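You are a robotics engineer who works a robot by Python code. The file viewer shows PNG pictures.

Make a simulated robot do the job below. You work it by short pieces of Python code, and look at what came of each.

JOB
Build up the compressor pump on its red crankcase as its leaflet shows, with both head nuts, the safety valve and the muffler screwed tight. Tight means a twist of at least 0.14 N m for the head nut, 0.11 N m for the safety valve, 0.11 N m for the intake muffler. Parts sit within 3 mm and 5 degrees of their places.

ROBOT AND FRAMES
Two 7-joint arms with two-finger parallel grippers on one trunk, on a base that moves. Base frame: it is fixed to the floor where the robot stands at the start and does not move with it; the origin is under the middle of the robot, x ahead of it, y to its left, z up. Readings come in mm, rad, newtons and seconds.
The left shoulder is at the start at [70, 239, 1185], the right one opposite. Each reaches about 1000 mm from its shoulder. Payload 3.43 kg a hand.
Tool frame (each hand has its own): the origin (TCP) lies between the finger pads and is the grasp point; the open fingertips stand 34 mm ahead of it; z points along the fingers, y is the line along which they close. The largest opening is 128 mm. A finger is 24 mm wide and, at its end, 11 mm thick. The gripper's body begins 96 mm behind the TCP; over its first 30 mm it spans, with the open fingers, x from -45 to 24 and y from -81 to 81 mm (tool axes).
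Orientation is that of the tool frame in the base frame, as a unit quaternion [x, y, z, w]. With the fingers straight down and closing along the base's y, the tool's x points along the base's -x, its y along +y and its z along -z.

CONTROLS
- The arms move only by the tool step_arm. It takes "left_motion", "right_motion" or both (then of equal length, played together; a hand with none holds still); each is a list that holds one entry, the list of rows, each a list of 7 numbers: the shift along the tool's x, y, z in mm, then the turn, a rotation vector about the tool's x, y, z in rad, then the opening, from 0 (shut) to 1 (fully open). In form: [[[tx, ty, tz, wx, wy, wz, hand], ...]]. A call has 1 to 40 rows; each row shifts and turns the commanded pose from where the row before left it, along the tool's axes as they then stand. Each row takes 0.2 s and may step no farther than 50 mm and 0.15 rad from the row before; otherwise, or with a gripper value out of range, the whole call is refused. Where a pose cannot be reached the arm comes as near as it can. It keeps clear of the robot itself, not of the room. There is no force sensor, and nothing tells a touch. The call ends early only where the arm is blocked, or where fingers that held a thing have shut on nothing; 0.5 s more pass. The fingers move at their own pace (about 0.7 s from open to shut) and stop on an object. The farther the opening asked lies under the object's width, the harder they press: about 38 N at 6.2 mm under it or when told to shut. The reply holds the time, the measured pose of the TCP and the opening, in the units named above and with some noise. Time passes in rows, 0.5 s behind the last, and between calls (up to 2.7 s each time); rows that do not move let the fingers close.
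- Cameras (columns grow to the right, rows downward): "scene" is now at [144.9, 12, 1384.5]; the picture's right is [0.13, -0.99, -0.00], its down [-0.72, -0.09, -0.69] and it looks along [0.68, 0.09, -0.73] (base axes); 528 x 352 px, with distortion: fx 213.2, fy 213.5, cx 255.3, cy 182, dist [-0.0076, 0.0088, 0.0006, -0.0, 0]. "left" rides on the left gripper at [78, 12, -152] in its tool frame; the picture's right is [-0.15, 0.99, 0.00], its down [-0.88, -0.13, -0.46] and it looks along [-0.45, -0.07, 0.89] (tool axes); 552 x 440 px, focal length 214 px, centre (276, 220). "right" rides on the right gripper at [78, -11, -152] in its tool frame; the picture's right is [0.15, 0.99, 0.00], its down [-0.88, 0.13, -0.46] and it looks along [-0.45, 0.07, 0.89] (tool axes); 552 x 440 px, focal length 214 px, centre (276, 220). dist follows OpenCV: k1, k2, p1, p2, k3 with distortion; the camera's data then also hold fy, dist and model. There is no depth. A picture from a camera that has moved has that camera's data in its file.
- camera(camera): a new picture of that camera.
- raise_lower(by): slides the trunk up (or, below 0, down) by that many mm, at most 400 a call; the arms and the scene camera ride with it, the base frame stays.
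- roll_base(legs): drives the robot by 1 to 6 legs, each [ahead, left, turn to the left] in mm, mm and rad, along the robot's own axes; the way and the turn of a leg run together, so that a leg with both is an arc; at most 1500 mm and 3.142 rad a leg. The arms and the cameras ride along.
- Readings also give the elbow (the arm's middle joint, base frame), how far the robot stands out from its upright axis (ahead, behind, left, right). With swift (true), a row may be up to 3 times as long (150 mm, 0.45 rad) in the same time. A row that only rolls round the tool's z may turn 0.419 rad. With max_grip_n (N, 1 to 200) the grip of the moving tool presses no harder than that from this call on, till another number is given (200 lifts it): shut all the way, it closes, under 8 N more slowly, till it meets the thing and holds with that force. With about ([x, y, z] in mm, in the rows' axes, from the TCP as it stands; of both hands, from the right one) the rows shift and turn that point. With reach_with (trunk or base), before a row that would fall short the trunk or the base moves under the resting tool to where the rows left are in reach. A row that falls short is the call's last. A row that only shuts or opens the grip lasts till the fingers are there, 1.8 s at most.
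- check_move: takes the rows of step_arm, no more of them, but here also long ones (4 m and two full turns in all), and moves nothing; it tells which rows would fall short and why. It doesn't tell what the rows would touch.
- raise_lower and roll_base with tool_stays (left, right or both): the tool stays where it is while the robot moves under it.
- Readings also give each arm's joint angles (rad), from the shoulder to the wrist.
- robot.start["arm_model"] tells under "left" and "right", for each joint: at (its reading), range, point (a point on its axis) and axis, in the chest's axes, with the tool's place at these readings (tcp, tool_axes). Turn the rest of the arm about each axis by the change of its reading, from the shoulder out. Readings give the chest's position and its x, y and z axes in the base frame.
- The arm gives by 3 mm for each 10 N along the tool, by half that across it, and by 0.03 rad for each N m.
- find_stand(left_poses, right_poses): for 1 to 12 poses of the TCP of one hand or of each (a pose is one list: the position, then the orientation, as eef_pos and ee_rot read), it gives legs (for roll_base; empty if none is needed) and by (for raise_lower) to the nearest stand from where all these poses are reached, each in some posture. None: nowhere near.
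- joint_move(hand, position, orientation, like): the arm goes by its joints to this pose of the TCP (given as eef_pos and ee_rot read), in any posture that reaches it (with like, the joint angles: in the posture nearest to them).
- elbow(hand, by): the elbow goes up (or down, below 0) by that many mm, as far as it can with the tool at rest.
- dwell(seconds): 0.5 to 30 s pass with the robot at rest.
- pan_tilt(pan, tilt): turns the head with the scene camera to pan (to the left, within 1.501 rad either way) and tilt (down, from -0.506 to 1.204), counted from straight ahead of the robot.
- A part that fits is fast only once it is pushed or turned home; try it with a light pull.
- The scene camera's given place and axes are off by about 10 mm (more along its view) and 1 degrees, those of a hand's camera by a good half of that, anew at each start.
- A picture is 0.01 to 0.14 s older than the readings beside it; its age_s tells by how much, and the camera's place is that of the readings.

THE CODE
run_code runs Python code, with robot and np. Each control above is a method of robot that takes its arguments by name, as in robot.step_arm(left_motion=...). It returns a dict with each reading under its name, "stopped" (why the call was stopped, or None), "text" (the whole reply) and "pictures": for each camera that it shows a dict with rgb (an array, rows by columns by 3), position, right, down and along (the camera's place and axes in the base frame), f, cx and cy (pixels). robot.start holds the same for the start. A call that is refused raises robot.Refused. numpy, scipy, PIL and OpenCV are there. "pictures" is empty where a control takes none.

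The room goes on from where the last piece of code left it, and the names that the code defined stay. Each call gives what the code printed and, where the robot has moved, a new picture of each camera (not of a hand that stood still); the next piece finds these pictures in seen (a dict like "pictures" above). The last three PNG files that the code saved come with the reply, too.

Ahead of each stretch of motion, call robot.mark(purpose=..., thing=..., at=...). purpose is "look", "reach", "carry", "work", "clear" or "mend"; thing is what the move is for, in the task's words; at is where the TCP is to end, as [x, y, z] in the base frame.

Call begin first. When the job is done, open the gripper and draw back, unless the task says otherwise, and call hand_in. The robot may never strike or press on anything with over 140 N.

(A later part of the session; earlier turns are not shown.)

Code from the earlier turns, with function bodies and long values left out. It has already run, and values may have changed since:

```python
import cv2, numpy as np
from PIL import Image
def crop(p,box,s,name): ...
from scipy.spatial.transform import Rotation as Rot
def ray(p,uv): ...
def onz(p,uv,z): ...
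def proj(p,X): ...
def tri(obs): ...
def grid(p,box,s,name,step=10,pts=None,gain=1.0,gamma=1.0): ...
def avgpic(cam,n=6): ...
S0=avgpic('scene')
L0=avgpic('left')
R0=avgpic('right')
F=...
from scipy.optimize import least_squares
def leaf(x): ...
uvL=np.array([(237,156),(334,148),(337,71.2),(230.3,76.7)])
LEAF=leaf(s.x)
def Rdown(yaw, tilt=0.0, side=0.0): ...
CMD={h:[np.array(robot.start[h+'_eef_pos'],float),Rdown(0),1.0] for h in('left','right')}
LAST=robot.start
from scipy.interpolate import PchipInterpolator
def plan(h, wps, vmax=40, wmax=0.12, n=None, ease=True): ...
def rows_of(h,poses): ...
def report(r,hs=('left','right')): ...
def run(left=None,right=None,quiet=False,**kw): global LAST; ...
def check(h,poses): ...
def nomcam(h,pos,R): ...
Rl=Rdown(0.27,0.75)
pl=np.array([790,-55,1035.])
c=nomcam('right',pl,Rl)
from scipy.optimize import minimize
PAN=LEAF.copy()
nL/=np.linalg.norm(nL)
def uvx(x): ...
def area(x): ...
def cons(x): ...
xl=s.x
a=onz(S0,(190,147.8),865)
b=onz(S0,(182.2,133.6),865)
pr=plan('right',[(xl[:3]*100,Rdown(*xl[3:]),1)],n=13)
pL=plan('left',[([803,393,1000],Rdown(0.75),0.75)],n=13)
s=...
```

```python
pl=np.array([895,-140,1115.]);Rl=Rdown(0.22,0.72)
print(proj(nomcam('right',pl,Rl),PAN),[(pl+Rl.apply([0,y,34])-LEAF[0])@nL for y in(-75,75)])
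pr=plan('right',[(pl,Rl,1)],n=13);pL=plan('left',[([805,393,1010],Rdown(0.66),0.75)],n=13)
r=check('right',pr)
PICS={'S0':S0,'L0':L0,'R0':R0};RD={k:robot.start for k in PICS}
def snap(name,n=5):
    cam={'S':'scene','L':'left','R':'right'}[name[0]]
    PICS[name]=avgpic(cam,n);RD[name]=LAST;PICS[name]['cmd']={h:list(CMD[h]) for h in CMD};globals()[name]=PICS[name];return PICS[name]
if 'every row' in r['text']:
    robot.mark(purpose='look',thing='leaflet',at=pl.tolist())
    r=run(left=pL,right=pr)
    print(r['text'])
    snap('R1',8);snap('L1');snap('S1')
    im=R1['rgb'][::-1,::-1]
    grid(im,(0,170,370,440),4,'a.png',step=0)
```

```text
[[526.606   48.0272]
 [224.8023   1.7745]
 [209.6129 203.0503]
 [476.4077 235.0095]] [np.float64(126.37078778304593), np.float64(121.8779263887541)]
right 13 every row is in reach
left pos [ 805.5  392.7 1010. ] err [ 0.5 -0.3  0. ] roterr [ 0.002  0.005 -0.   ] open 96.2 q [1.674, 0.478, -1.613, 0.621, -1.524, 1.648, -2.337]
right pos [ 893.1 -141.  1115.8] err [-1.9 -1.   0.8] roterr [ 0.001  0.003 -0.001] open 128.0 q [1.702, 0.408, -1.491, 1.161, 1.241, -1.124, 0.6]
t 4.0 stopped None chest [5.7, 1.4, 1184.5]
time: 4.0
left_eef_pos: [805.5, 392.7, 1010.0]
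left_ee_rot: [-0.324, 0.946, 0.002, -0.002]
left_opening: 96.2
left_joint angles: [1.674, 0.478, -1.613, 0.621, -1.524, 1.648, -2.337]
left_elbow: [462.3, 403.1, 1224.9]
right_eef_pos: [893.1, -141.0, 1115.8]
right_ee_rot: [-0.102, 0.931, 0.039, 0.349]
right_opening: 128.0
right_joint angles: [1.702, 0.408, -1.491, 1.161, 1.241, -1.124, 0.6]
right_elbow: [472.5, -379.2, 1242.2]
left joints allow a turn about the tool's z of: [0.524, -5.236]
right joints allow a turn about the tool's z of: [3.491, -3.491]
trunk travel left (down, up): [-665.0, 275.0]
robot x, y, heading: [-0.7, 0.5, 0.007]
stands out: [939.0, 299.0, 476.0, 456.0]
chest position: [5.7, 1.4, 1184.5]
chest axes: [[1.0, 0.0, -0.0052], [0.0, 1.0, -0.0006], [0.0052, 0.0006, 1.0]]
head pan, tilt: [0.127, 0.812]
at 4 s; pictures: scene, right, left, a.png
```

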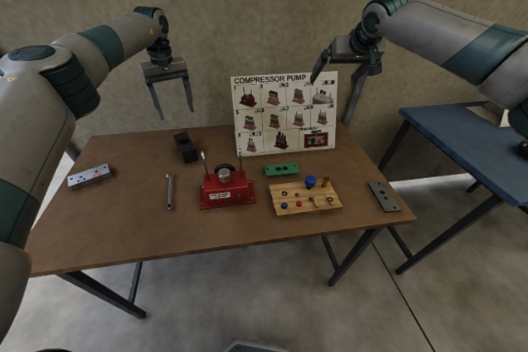

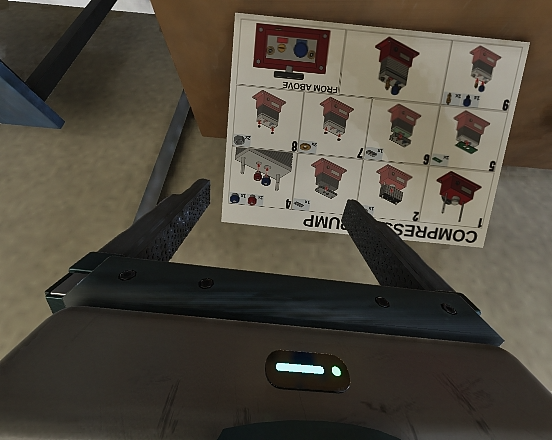

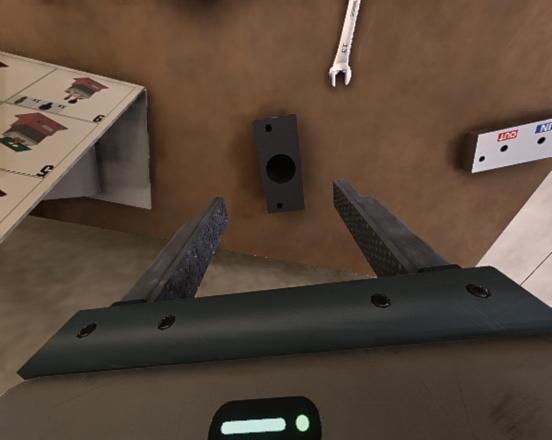

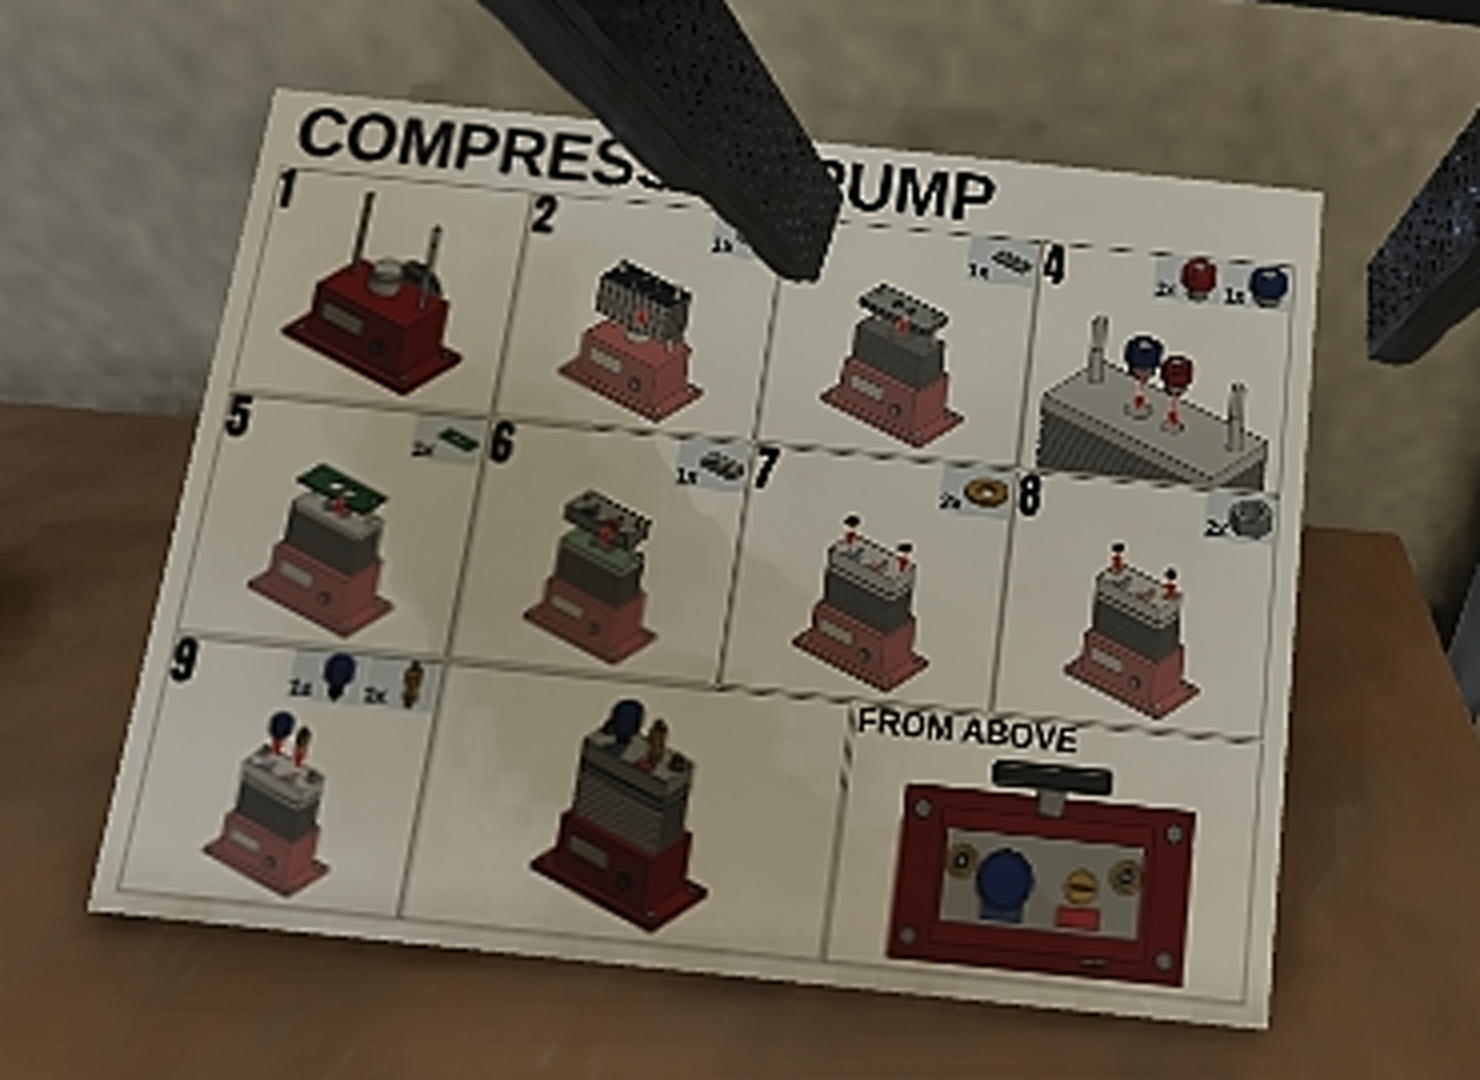

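```python
im=R1['rgb'][::-1,::-1]
grid(im,(225,222,335,315),11,'a.png',step=0,gamma=0.7)
grid(im,(30,325,310,425),5,'b.png',step=0,gamma=0.7)
grid(L1,(235,100,325,225),9,'c.png',gamma=0.5)
for k in('L0','L1','R0','R1'):
    h='left' if k[0]=='L' else 'right';p=PICS[k];r=RD[k]
    R=Rot.from_quat(r[h+'_ee_rot']).as_matrix(); t=np.array(r[h+'_eef_pos'])
    print(k,R.T@(p['position']-t),R.T@p['right'],R.T@p['along'])
print(S1['position'],S1['right'],S1['along'])
```

```text
L0 [  76.6847   10.7531 -152.9469] [-0.1477  0.989   0.0013] [-0.4504 -0.0685  0.8901]
L1 [  76.8913   11.7999 -153.4512] [-0.1436  0.9897  0.0024] [-0.4513 -0.0676  0.8897]
R0 [  77.9046  -11.9046 -152.221 ] [ 0.1451  0.9894 -0.0006] [-0.4514  0.0668  0.8898]
R1 [  76.7455  -10.79   -153.6525] [0.1445 0.9896 0.0015] [-0.4506  0.0644  0.8904]
[ 146.9   12.4 1383.6] [ 0.1267 -0.9919  0.    ] [ 0.6784  0.0867 -0.7295]
at 4 s; pictures: a.png, b.png, c.png
```

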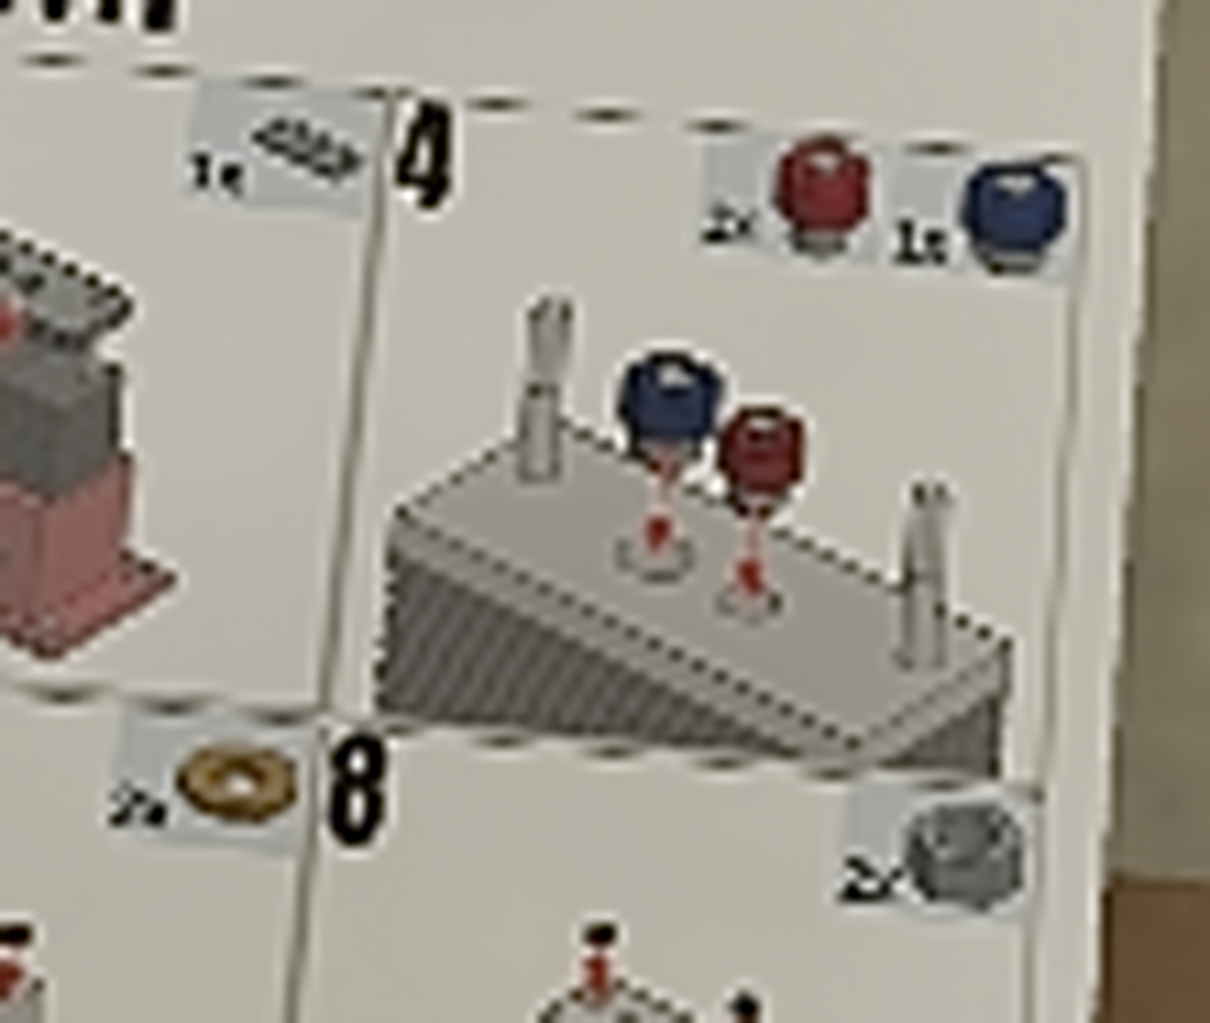

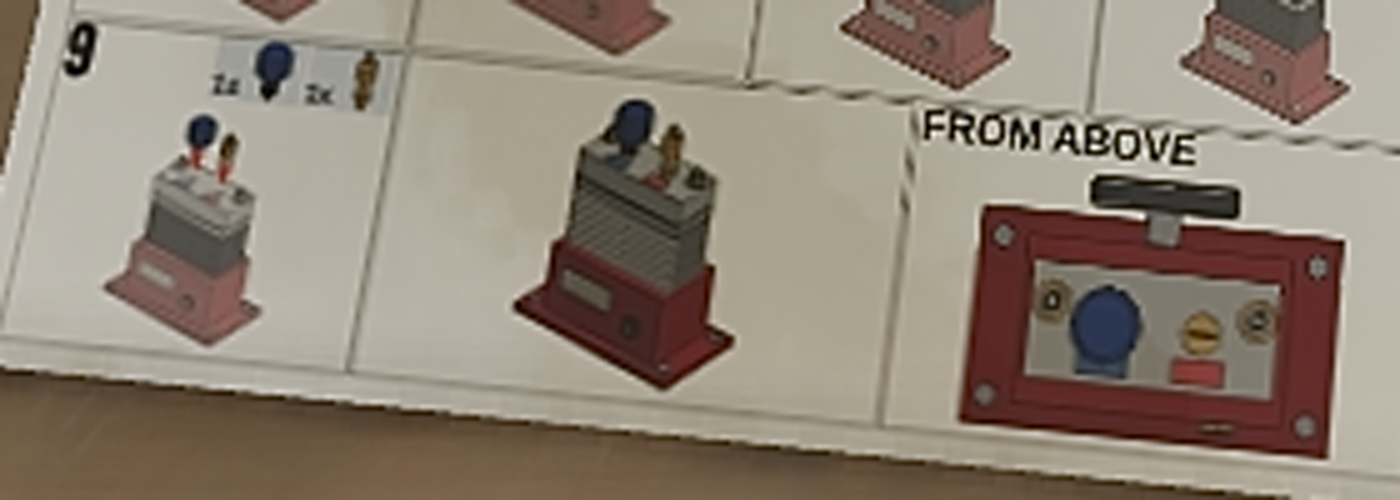

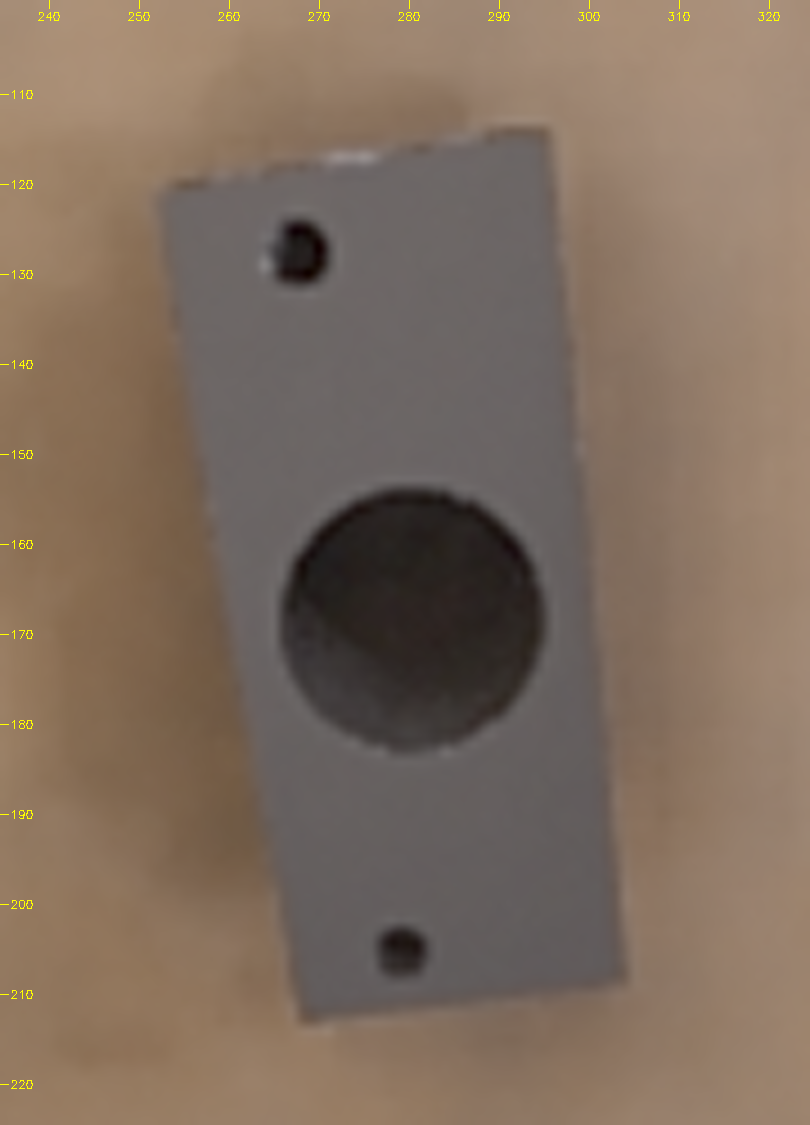

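```python
from scipy.ndimage import map_coordinates, spline_filter
MNT={'S':np.zeros(6),'L':np.zeros(6),'R':np.zeros(6)}   # camera-frame shift (mm), turn (mrad)
DP={}
def cam(k,m=None,d=None):
    p=PICS[k];m=(MNT[k[0]] if m is None else m)+(DP.get(k,np.zeros(6)) if d is None else d)
    if 'A' not in p:
        U,_,Vt=np.linalg.svd(np.stack([p['right'],p['down'],p['along']],1));p['A']=U@Vt
        p['spl']=[spline_filter(p['rgb'][...,c].astype(float),3) for c in range(3)]
    A=p['A'];B=A@Rot.from_rotvec(m[3:]/1000).as_matrix()
    q=dict(p);q.update(position=p['position']+A@m[:3],right=B[:,0],down=B[:,1],along=B[:,2]);return q
def samp(p,uv):
    uv=np.array(uv,float);return np.stack([map_coordinates(s,[uv[...,1],uv[...,0]],order=3,prefilter=False,mode='nearest') for s in p['spl']],-1)
def edges(p,pts,nrm,w=2.5):
    t=np.arange(-w-1,w+1.01,0.1);I=samp(p,pts[:,None]+t[None,:,None]*nrm[:,None])
    g=np.linalg.norm(I[:,14:]-I[:,:-14],axis=2);tt=t[7:-7]
    i=np.argmax(g*np.exp(-0.5*(tt/(1.2*w))**2),1);o=[]
    for gi,ii in zip(g,i):
        while 0<ii<len(gi)-1 and max(gi[ii-1],gi[ii+1])>gi[ii]: ii+=1 if gi[ii+1]>gi[ii-1] else -1
        a=b=ii
        while a>0 and 0.7*gi[ii]<gi[a-1]<=gi[a]:a-=1
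        while b<len(gi)-1 and 0.7*gi[ii]<gi[b+1]<=gi[b]:b+=1
        ww=gi[a:b+1]-0.7*gi[ii]+1e-9;o.append((ww@tt[a:b+1])/ww.sum())
    return pts+np.array(o)[:,None]*nrm,g.max(1)
def fitline(p,a,b,w=2.0,m=2.0,rng=(0,1)):
    a=np.array(a,float);b=np.array(b,float)
    for it in range(2):
        L=np.linalg.norm(b-a);d=(b-a)/L;n=np.array([-d[1],d[0]]);s=np.linspace(max(m,rng[0]*L),min(L-m,rng[1]*L),max(6,int(L*1.5)))
        e,g=edges(p,a+s[:,None]*d,np.tile(n,(len(s),1)),w if it==0 else 1.2);o=(e-a)@n
        x=least_squares(lambda x:x[0]+x[1]*s/L-o,[np.median(o),0],loss='cauchy',f_scale=0.3).x
        a,b=a+n*x[0],b+n*(x[0]+x[1])
    return a,b
def isect(l1,l2):
    h=np.cross(np.cross([*l1[0],1],[*l1[1],1]),np.cross([*l2[0],1],[*l2[1],1]));return h[:2]/h[2]
def poly(k,c,closed=True,w=2.0):
    p=cam(k);n=len(c);L=[fitline(p,c[i],c[(i+1)%n],w) for i in range(n if closed else n-1)]
    return [isect(L[i-1],L[i]) for i in range(0 if closed else 1,len(L))]
def onzs(p,uv,z): return np.array([onz(p,u,z) for u in uv])
def circ(k,uv,r,z,arc=None,w=2.0,full=False,fixr=False):
    p=cam(k);c=onz(p,uv,z);th=np.linspace(0,2*np.pi,48,endpoint=False)
    for it in range(3):
        U=np.stack([np.cos(th),np.sin(th),0*th],1);a=proj(p,c+r*U);t=proj(p,c+r*np.stack([np.cos(th+.01),np.sin(th+.01),0*th],1))-a
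        n=np.stack([t[:,1],-t[:,0]],1);n/=np.linalg.norm(n,axis=1)[:,None]
        if arc is not None:
            v=a-proj(p,c);an=np.degrees(np.arctan2(v[:,1],v[:,0]));ok=np.zeros(len(a),bool)
            for a0,a1 in arc: ok|=((an-a0)%360)<=(a1-a0)
            a,n=a[ok],n[ok]
        e,g=edges(p,a,n,w if it==0 else 1.2);E=onzs(p,e,z)[:,:2]
        s=least_squares(lambda x:np.linalg.norm(E-x[:2],axis=1)-(r if fixr else x[2]),[c[0],c[1],r],loss='cauchy',f_scale=0.3);x=s.x;c=np.array([x[0],x[1],z]);r=x[2]
    return (proj(p,c),c,r,np.median(abs(s.fun))) if full else proj(p,c)
def blob(k,uv,r):
    p=cam(k);uv=np.array(uv,float);g=np.arange(-r,r+.01,0.25);G=np.stack(np.meshgrid(g,g),-1).reshape(-1,2);rr=np.linalg.norm(G,axis=1);G=G[rr<=r];rr=rr[rr<=r]
    for it in range(4):
        I=samp(p,uv+G);bg=np.median(I[rr>r-0.6],0);d=np.linalg.norm(I-bg,axis=1);m=np.percentile(d,97);w=np.clip(d-0.25*m,0,0.45*m);uv=uv+w@G/w.sum()
    return uv
OBS={}
def ob(k,name,uv,s=0.25): OBS[(k,name)]=(np.array(uv,float),s)
def obs(k,names,uvs,s=0.25):
    for n,u in zip(names.split(),uvs):
        if n!='_': ob(k,n,u,s)
def show(k,box,s,name,**kw): grid(PICS[k],box,s,name,pts=[v[0] for (kk,n),v in OBS.items() if kk==k],**kw)
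for k in('S0','S1'):
    obs(k,'lBL lBR lTR lTL',poly(k,uvL))
    obs(k,'trFL trFR trNR trNL',poly(k,[(268.6,184.3),(328,178),(342,206),(276.3,215.5)]),0.5)
    obs(k,'gkFL gkFR gkNR gkNL',poly(k,[(263.8,164.8),(295.5,162),(299.7,171.5),(265.8,175.3)]),0.5)
    for n,uv,r in[('gbig',(277.8,168.5),3.5),('gsmall',(284.5,168),3.3),('gR',(294.2,165.1),2),('gL',(267,168.3),2),('vL',(378.2,183),2),('vbig',(381.3,191.7),3.3),('vsmall',(385,197.5),3),('vR',(393.6,207),2.3),
                  ('hL',(71.2,178.3),2.3),('hIn',(80.7,176.4),2.2),('hOut',(96.4,171.2),2.1),('hR',(104.7,166.9),2.2),('wash2',(284,192.8),4),('nut2',(296.2,194.3),3.5)]: ob(k,n,blob(k,uv,r),0.3)
    obs(k,'ring studLb studLt piston boltNL boltNR boltFL boltFR studRb',[(168.9,205.2),(208.2,179),(202,153),(223.8,171.5),(202.5,203.3),(252,197.6),(202,186.8),(249,181.8),(241,175.5)],0.7)
for n,uv,r in[('gbig',(203.3,266.8),4.3),('gsmall',(195.8,269.9),4),('gR',(186.2,276.7),2.3),('vL',(86.3,275.5),2.6),('vbig',(78.4,264.9),4),('vsmall',(71.8,257.9),3.5),('vR',(58.7,248.3),2.7),
   ('hL',(484.4,175.4),3.3),('hIn',(470.6,182.3),3.3),('hOut',(451,197.8),3.2),('hR',(442.1,208.2),3.2)]): ob('L0',n,blob('L0',uv,r))
obs('L0','hFL hFR hNR hNL',poly('L0',[(493.6,176.7),(442.7,215.8),(429.8,203.3),(481,161)]))
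for n in 'ring studLb studLt piston boltNL boltNR'.split(): ob('L0',n,F[n][1],0.6);ob('R0',n,F[n][2],0.6)
obs('L0','boltFL studRb trNR trNL',[(284.4,216),(229,240),(109,234),(174.5,201)],0.6)
obs('L0','lBL',poly('L0',[(220,290),(264.5,274),(267,286)],False),0.5)
for n,uv,r in[('gbig',(328.6,246.7),4.8),('gsmall',(320,247.8),4.3),('gR',(306.8,251.8),2.6),('gL',(342.2,247.3),2.6),('vL',(206,226.4),2.6),('vbig',(206,213.2),3.5),('hR',(548.8,246.9),2.6),('wash2',(329.6,209.8),5),('nut2',(315,207.8),4)]): ob('R0',n,blob('R0',uv,r))
obs('R0','gkFL gkFR gkNR gkNL',poly('R0',[(346.5,252.2),(303.7,257.8),(302,242.4),(346.3,236.4)]),0.4)
obs('R0','trFR trNR trNL',poly('R0',[(290,231),(269.5,233.2),(261.5,191),(345.8,178.3),(345.8,200)],False),0.4)
obs('R1','lBL lBR lTR lTL',poly('R1',[(530,41.5),(235,12.5),(221,221.8),(483,247.7)]),0.15)
obs('L1','cA cB cC cD',poly('L1',[(252,120.2),(295.7,113.4),(304.3,208.5),(268,213.3)]),0.15)
ob('L1','cbore',circ('L1',(280.3,168.3),20,862),0.15);ob('L1','cR',blob('L1',(267.8,127.4),5),0.3);ob('L1','cL',blob('L1',(279.2,205.3),4.5),0.2)
ob('L0','cR',blob('L0',(324.8,268.5),2.7));ob('R0','cR',blob('R0',(442.5,274.3),2.7),0.5)
ob('L0','cbore',(340.8,276.8),0.8);ob('R0','cbore',(450.5,283.3),1)
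grid(S1,(130,80,250,180),10,'a.png',gamma=0.5)
grid(L1,(440,100,552,190),10,'b.png',gamma=0.8)
grid(L1,(0,30,200,260),5,'c.png',gamma=0.8)
```

```text
Traceback (most recent call last):
  File "code12", line 70
    ('hL',(484.4,175.4),3.3),('hIn',(470.6,182.3),3.3),('hOut',(451,197.8),3.2),('hR',(442.1,208.2),3.2)]): ob('L0',n,blob('L0',uv,r))
                                                                                                         ^
SyntaxError: unmatched ')'
at 4 s; pictures: none, as the robot has not moved
```

```python
from scipy.ndimage import map_coordinates, spline_filter
MNT={'S':np.zeros(6),'L':np.zeros(6),'R':np.zeros(6)}   # camera-frame shift (mm), turn (mrad)
DP={}
def cam(k,m=None,d=None):
    p=PICS[k];m=(MNT[k[0]] if m is None else m)+(DP.get(k,np.zeros(6)) if d is None else d)
    if 'A' not in p:
        U,_,Vt=np.linalg.svd(np.stack([p['right'],p['down'],p['along']],1));p['A']=U@Vt
        p['spl']=[spline_filter(p['rgb'][...,c].astype(float),3) for c in range(3)]
    A=p['A'];B=A@Rot.from_rotvec(m[3:]/1000).as_matrix()
    q=dict(p);q.update(position=p['position']+A@m[:3],right=B[:,0],down=B[:,1],along=B[:,2]);return q
def samp(p,uv):
    uv=np.array(uv,float);return np.stack([map_coordinates(s,[uv[...,1],uv[...,0]],order=3,prefilter=False,mode='nearest') for s in p['spl']],-1)
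def edges(p,pts,nrm,w=2.5):
    t=np.arange(-w-1,w+1.01,0.1);I=samp(p,pts[:,None]+t[None,:,None]*nrm[:,None])
    g=np.linalg.norm(I[:,14:]-I[:,:-14],axis=2);tt=t[7:-7]
    i=np.argmax(g*np.exp(-0.5*(tt/(1.2*w))**2),1);o=[]
    for gi,ii in zip(g,i):
        while 0<ii<len(gi)-1 and max(gi[ii-1],gi[ii+1])>gi[ii]: ii+=1 if gi[ii+1]>gi[ii-1] else -1
        a=b=ii
        while a>0 and 0.7*gi[ii]<gi[a-1]<=gi[a]:a-=1
        while b<len(gi)-1 and 0.7*gi[ii]<gi[b+1]<=gi[b]:b+=1
        ww=gi[a:b+1]-0.7*gi[ii]+1e-9;o.append((ww@tt[a:b+1])/ww.sum())
    return pts+np.array(o)[:,None]*nrm,g.max(1)
def fitline(p,a,b,w=2.0,m=2.0,rng=(0,1)):
    a=np.array(a,float);b=np.array(b,float)
    for it in range(2):
        L=np.linalg.norm(b-a);d=(b-a)/L;n=np.array([-d[1],d[0]]);s=np.linspace(max(m,rng[0]*L),min(L-m,rng[1]*L),max(6,int(L*1.5)))
        e,g=edges(p,a+s[:,None]*d,np.tile(n,(len(s),1)),w if it==0 else 1.2);o=(e-a)@n
        x=least_squares(lambda x:x[0]+x[1]*s/L-o,[np.median(o),0],loss='cauchy',f_scale=0.3).x
        a,b=a+n*x[0],b+n*(x[0]+x[1])
    return a,b
def isect(l1,l2):
    h=np.cross(np.cross([*l1[0],1],[*l1[1],1]),np.cross([*l2[0],1],[*l2[1],1]));return h[:2]/h[2]
def poly(k,c,closed=True,w=2.0):
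    p=cam(k);n=len(c);L=[fitline(p,c[i],c[(i+1)%n],w) for i in range(n if closed else n-1)]
    return [isect(L[i-1],L[i]) for i in range(0 if closed else 1,len(L))]
def onzs(p,uv,z): return np.array([onz(p,u,z) for u in uv])
def circ(k,uv,r,z,arc=None,w=2.0,full=False,fixr=False):
    p=cam(k);c=onz(p,uv,z);th=np.linspace(0,2*np.pi,48,endpoint=False)
    for it in range(3):
        U=np.stack([np.cos(th),np.sin(th),0*th],1);a=proj(p,c+r*U);t=proj(p,c+r*np.stack([np.cos(th+.01),np.sin(th+.01),0*th],1))-a
        n=np.stack([t[:,1],-t[:,0]],1);n/=np.linalg.norm(n,axis=1)[:,None]
        if arc is not None:
            v=a-proj(p,c);an=np.degrees(np.arctan2(v[:,1],v[:,0]));ok=np.zeros(len(a),bool)
            for a0,a1 in arc: ok|=((an-a0)%360)<=(a1-a0)
            a,n=a[ok],n[ok]
        e,g=edges(p,a,n,w if it==0 else 1.2);E=onzs(p,e,z)[:,:2]
        s=least_squares(lambda x:np.linalg.norm(E-x[:2],axis=1)-(r if fixr else x[2]),[c[0],c[1],r],loss='cauchy',f_scale=0.3);x=s.x;c=np.array([x[0],x[1],z]);r=x[2]
    return (proj(p,c),c,r,np.median(abs(s.fun))) if full else proj(p,c)
def blob(k,uv,r):
    p=cam(k);uv=np.array(uv,float);g=np.arange(-r,r+.01,0.25);G=np.stack(np.meshgrid(g,g),-1).reshape(-1,2);rr=np.linalg.norm(G,axis=1);G=G[rr<=r];rr=rr[rr<=r]
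    for it in range(4):
        I=samp(p,uv+G);bg=np.median(I[rr>r-0.6],0);d=np.linalg.norm(I-bg,axis=1);m=np.percentile(d,97);w=np.clip(d-0.25*m,0,0.45*m);uv=uv+w@G/w.sum()
    return uv
OBS={}
def ob(k,name,uv,s=0.25): OBS[(k,name)]=(np.array(uv,float),s)
def obs(k,names,uvs,s=0.25):
    for n,u in zip(names.split(),uvs):
        if n!='_': ob(k,n,u,s)
def blobs(k,L,s=0.25):
    for n,uv,r in L: ob(k,n,blob(k,uv,r),s)
def show(k,box,s,name,**kw): grid(PICS[k],box,s,name,pts=[v[0] for (kk,n),v in OBS.items() if kk==k] or None,**kw)
```

```text
at 4 s; pictures: none, as the robot has not moved
```

```python
for k in('S0','S1'):
    obs(k,'lBL lBR lTR lTL',poly(k,uvL))
    obs(k,'trFL trFR trNR trNL',poly(k,[(268.6,184.3),(328,178),(342,206),(276.3,215.5)]),0.5)
    obs(k,'gkFL gkFR gkNR gkNL',poly(k,[(263.8,164.8),(295.5,162),(299.7,171.5),(265.8,175.3)]),0.5)
    blobs(k,[('gbig',(277.8,168.5),3.5),('gsmall',(284.5,168),3.3),('gR',(294.2,165.1),2),('gL',(267,168.3),2),('vL',(378.2,183),2),('vbig',(381.3,191.7),3.3),('vsmall',(385,197.5),3),('vR',(393.6,207),2.3),
                  ('hL',(71.2,178.3),2.3),('hIn',(80.7,176.4),2.2),('hOut',(96.4,171.2),2.1),('hR',(104.7,166.9),2.2),('wash2',(284,192.8),4),('nut2',(296.2,194.3),3.5)],0.3)
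    obs(k,'ring studLb studLt piston boltNL boltNR boltFL boltFR studRb',[(168.9,205.2),(208.2,179),(202,153),(223.8,171.5),(202.5,203.3),(252,197.6),(202,186.8),(249,181.8),(241,175.5)],0.7)
blobs('L0',[('gbig',(203.3,266.8),4.3),('gsmall',(195.8,269.9),4),('gR',(186.2,276.7),2.3),('vL',(86.3,275.5),2.6),('vbig',(78.4,264.9),4),('vsmall',(71.8,257.9),3.5),('vR',(58.7,248.3),2.7),
   ('hL',(484.4,175.4),3.3),('hIn',(470.6,182.3),3.3),('hOut',(451,197.8),3.2),('hR',(442.1,208.2),3.2)])
obs('L0','hFL hFR hNR hNL',poly('L0',[(493.6,176.7),(442.7,215.8),(429.8,203.3),(481,161)]))
for n in 'ring studLb studLt piston boltNL boltNR'.split(): ob('L0',n,F[n][1],0.6);ob('R0',n,F[n][2],0.6)
obs('L0','boltFL studRb trNR trNL',[(284.4,216),(229,240),(109,234),(174.5,201)],0.6)
obs('L0','lBL',poly('L0',[(220,290),(264.5,274),(267,286)],False),0.5)
blobs('R0',[('gbig',(328.6,246.7),4.8),('gsmall',(320,247.8),4.3),('gR',(306.8,251.8),2.6),('gL',(342.2,247.3),2.6),('vL',(206,226.4),2.6),('vbig',(206,213.2),3.5),('hR',(548.8,246.9),2.6),('wash2',(329.6,209.8),5),('nut2',(315,207.8),4)])
obs('R0','gkFL gkFR gkNR gkNL',poly('R0',[(346.5,252.2),(303.7,257.8),(302,242.4),(346.3,236.4)]),0.4)
obs('R0','trFR trNR trNL',poly('R0',[(290,231),(269.5,233.2),(261.5,191),(345.8,178.3),(345.8,200)],False),0.4)
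obs('R1','lBL lBR lTR lTL',poly('R1',[(530,41.5),(235,12.5),(221,221.8),(483,247.7)]),0.15)
obs('L1','cA cB cC cD',poly('L1',[(252,120.2),(295.7,113.4),(304.3,208.5),(268,213.3)]),0.15)
ob('L1','cbore',circ('L1',(280.3,168.3),20,862),0.15);ob('L1','cR',blob('L1',(267.8,127.4),5),0.3);ob('L1','cL',blob('L1',(279.2,205.3),4.5),0.2)
ob('L0','cR',blob('L0',(324.8,268.5),2.7));ob('R0','cR',blob('R0',(442.5,274.3),2.7),0.5)
ob('L0','cbore',(340.8,276.8),0.8);ob('R0','cbore',(450.5,283.3),1)
show('S1',(130,80,250,180),10,'a.png',gamma=0.5)
grid(L1,(440,100,552,190),10,'b.png',gamma=0.8)
grid(L1,(0,30,200,260),5,'c.png',gamma=0.8)
```

```text
at 4 s; pictures: a.png, b.png, c.png
```

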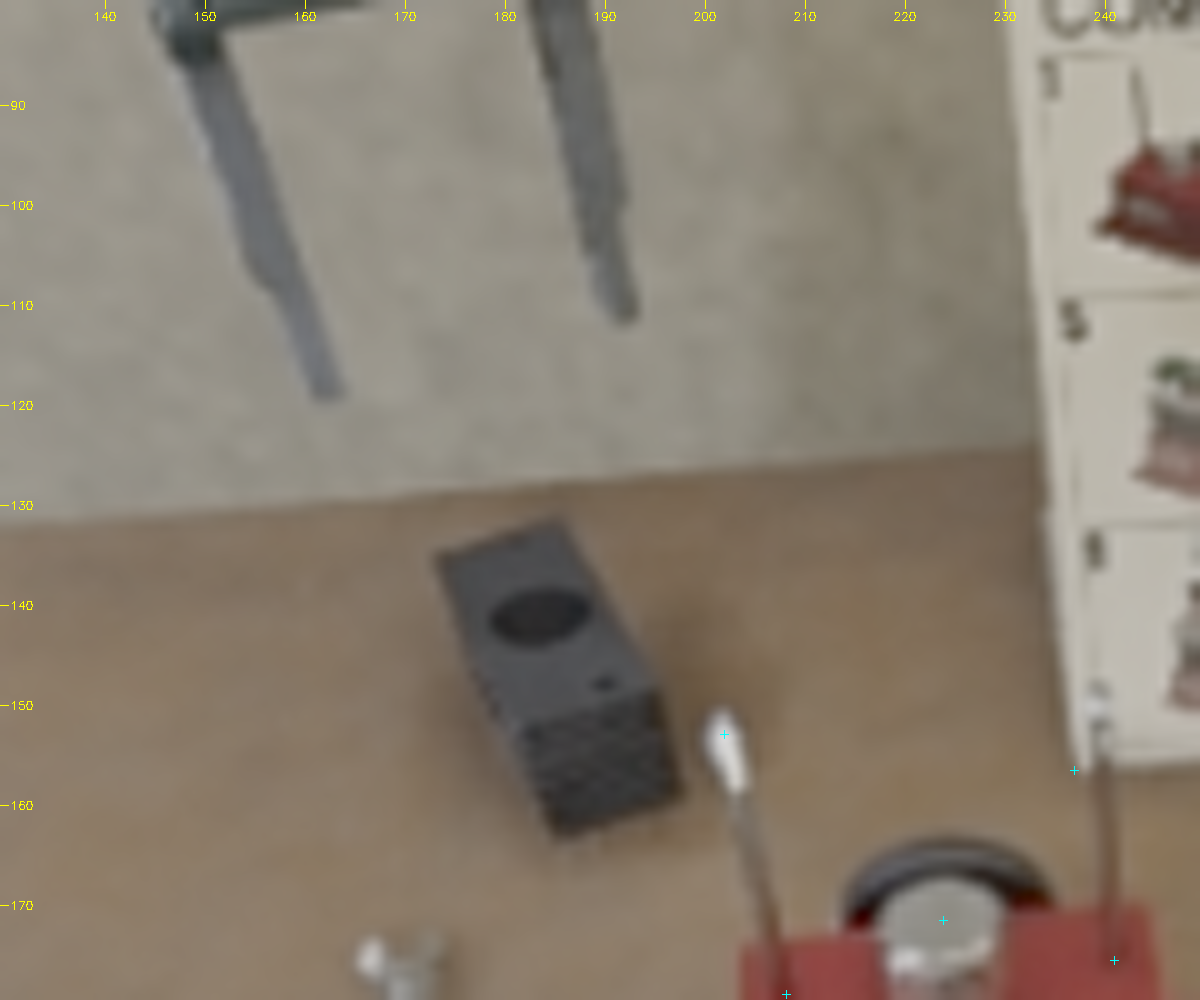

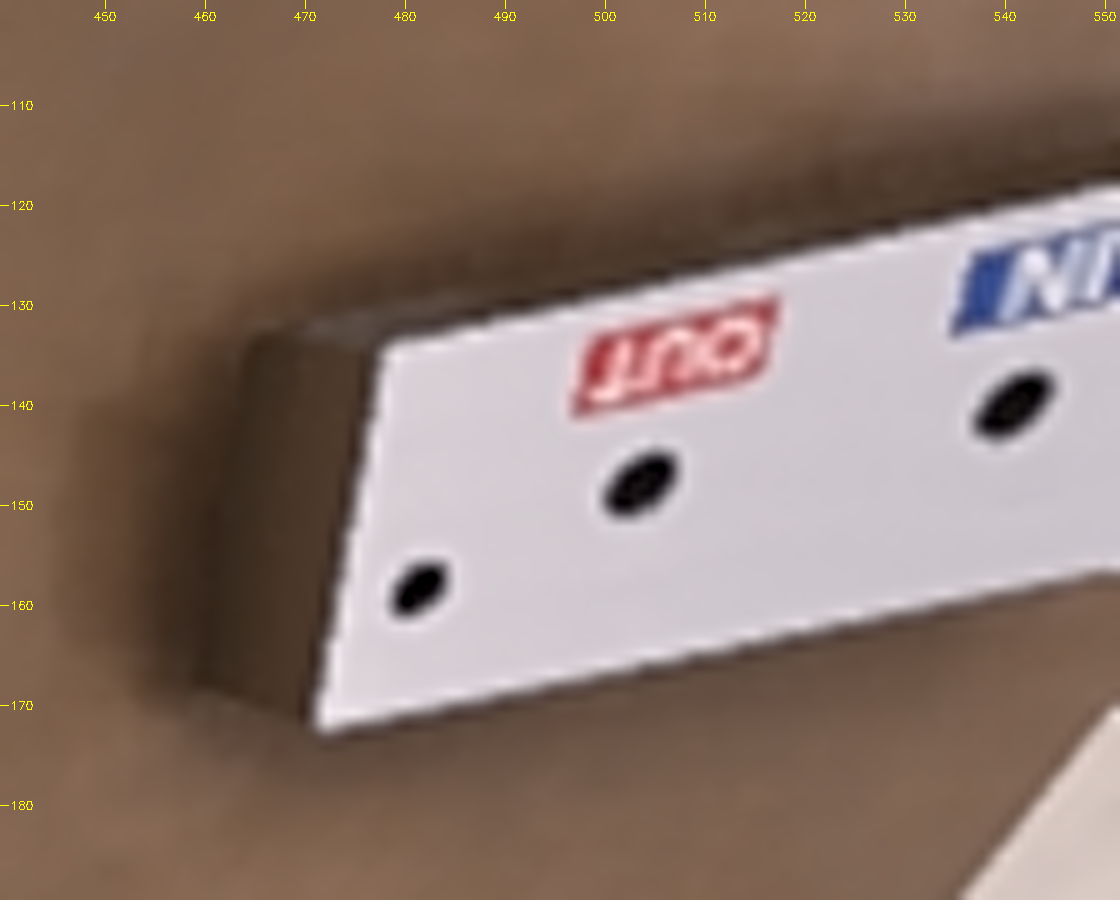

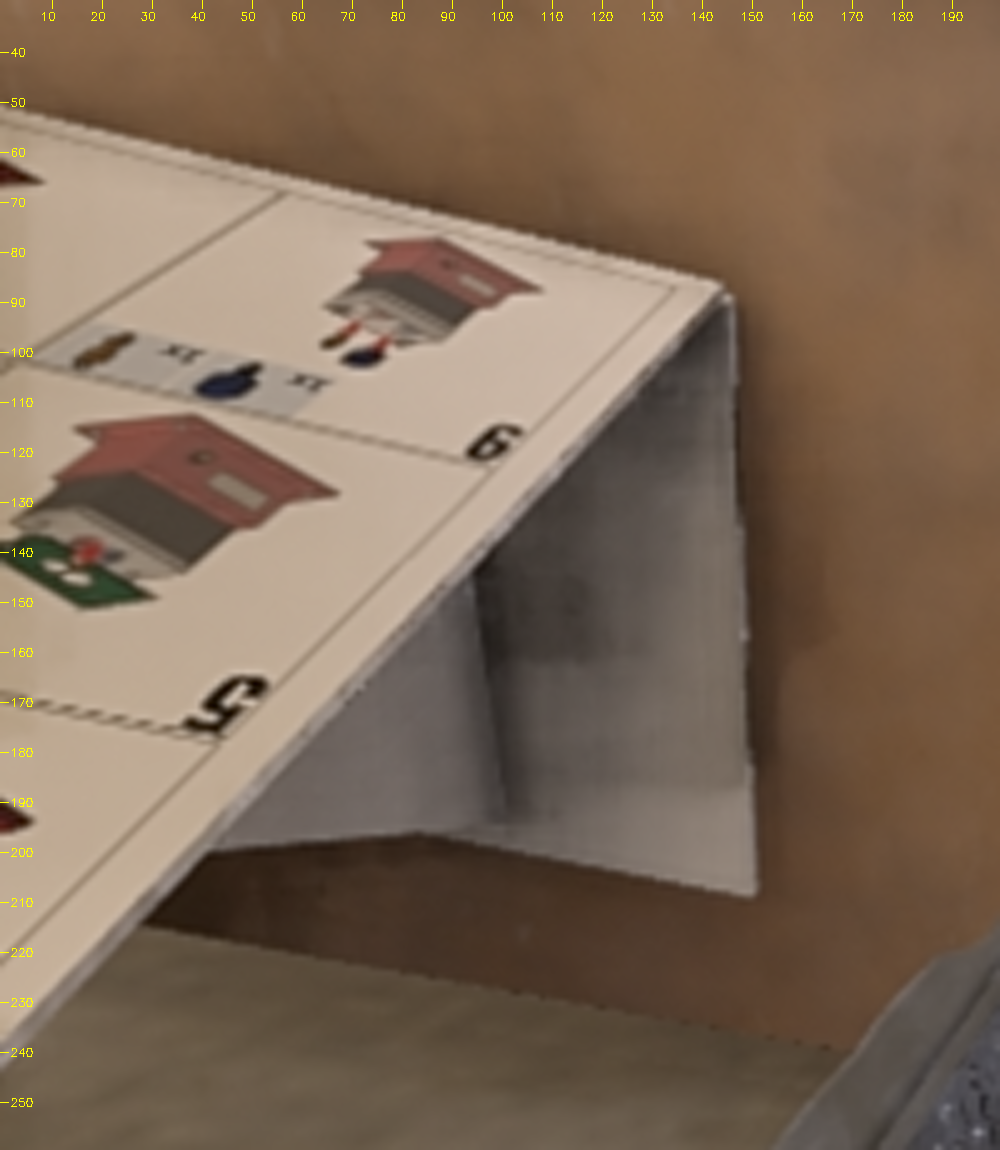

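```python
blobs('L1',[('hR',(481.4,158.3),4.5),('hOut',(503.5,147.8),5.5),('hIn',(541,140),6)],0.15)
obs('L1','hFR hNR',poly('L1',[(548,156.7),(471,173),(477.7,133.7),(548,118.3)],False),0.2)
obs('L1','lBL',poly('L1',[(20,56),(144.5,86.5),(60,176)],False,1.5),0.4)
obs('S1','cA cB cC cD',poly('S1',[(195.3,148.3),(181.5,152),(172.7,135),(185.3,131)]),0.7)
blobs('S1',[('cR',(190,147.8),2.2),('cbore',(183.6,141.2),5.8)],0.3)
def NOM(h):
    sg=1 if h in('left','L') else -1
    r=np.array([-sg*0.146,0.989,0]);r/=np.linalg.norm(r);a=np.array([-0.451,-sg*0.0667,0.89]);a-=r*(a@r);a/=np.linalg.norm(a)
    return np.array([77.6,sg*11.5,-152.4]),np.stack([r,np.cross(a,r),a],1)
def tool(k):
    cam(k);p=PICS[k];t,A=NOM(k[0]);R=p['A']@A.T;return p['position']-R@t,Rot.from_matrix(R)
def tcam(c,m=None):
    m=MNT[c] if m is None else m;t,A=NOM(c);B=A@Rot.from_rotvec(m[3:]/1000).as_matrix()
    return dict(position=t+A@m[:3],right=B[:,0],down=B[:,1],along=B[:,2],f=214.1,cx=276,cy=220)
for k in('L1','R1'):
    t,R=tool(k);c=PICS[k]['cmd']['left' if k[0]=='L' else 'right'];print(k,t-c[0],(R*c[1].inv()).as_rotvec())
for k in('L0','R0'):
    t,R=tool(k);print(k,t,(R*Rdown(0).inv()).as_rotvec())
ims=[]
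for k,boxes in(('L0',[(190,190,225,232),(340,168,375,210)]),('L1',[(205,188,240,230),(322,172,357,214)]),('R0',[(185,172,220,214),(330,190,365,232)])):
    for b in boxes:
        grid(PICS[k],b,12,'t.png',step=5,gamma=0.7);ims.append(np.array(Image.open('t.png')))
Image.fromarray(np.vstack([np.hstack(ims[0::2]),np.hstack(ims[1::2])])).save('a.png')
import os;os.remove('t.png')
grid(L0,(60,270,510,350),3,'b.png',step=20,gamma=0.6);grid(R0,(100,255,480,325),3,'c.png',step=20,gamma=0.6)
```

```text
L1 [1.0383 0.2657 1.0943] [0.0007 0.0034 0.0025]
R1 [-2.1663 -0.7193  2.1913] [ 0.0005  0.0034 -0.0035]
L0 [ 446.3267  272.0299 1170.5234] [-0.0013  0.0025  0.0003]
R0 [ 486.1595 -191.4754 1199.1573] [-0.0013  0.0017 -0.001 ]
at 4 s; pictures: a.png, b.png, c.png
```

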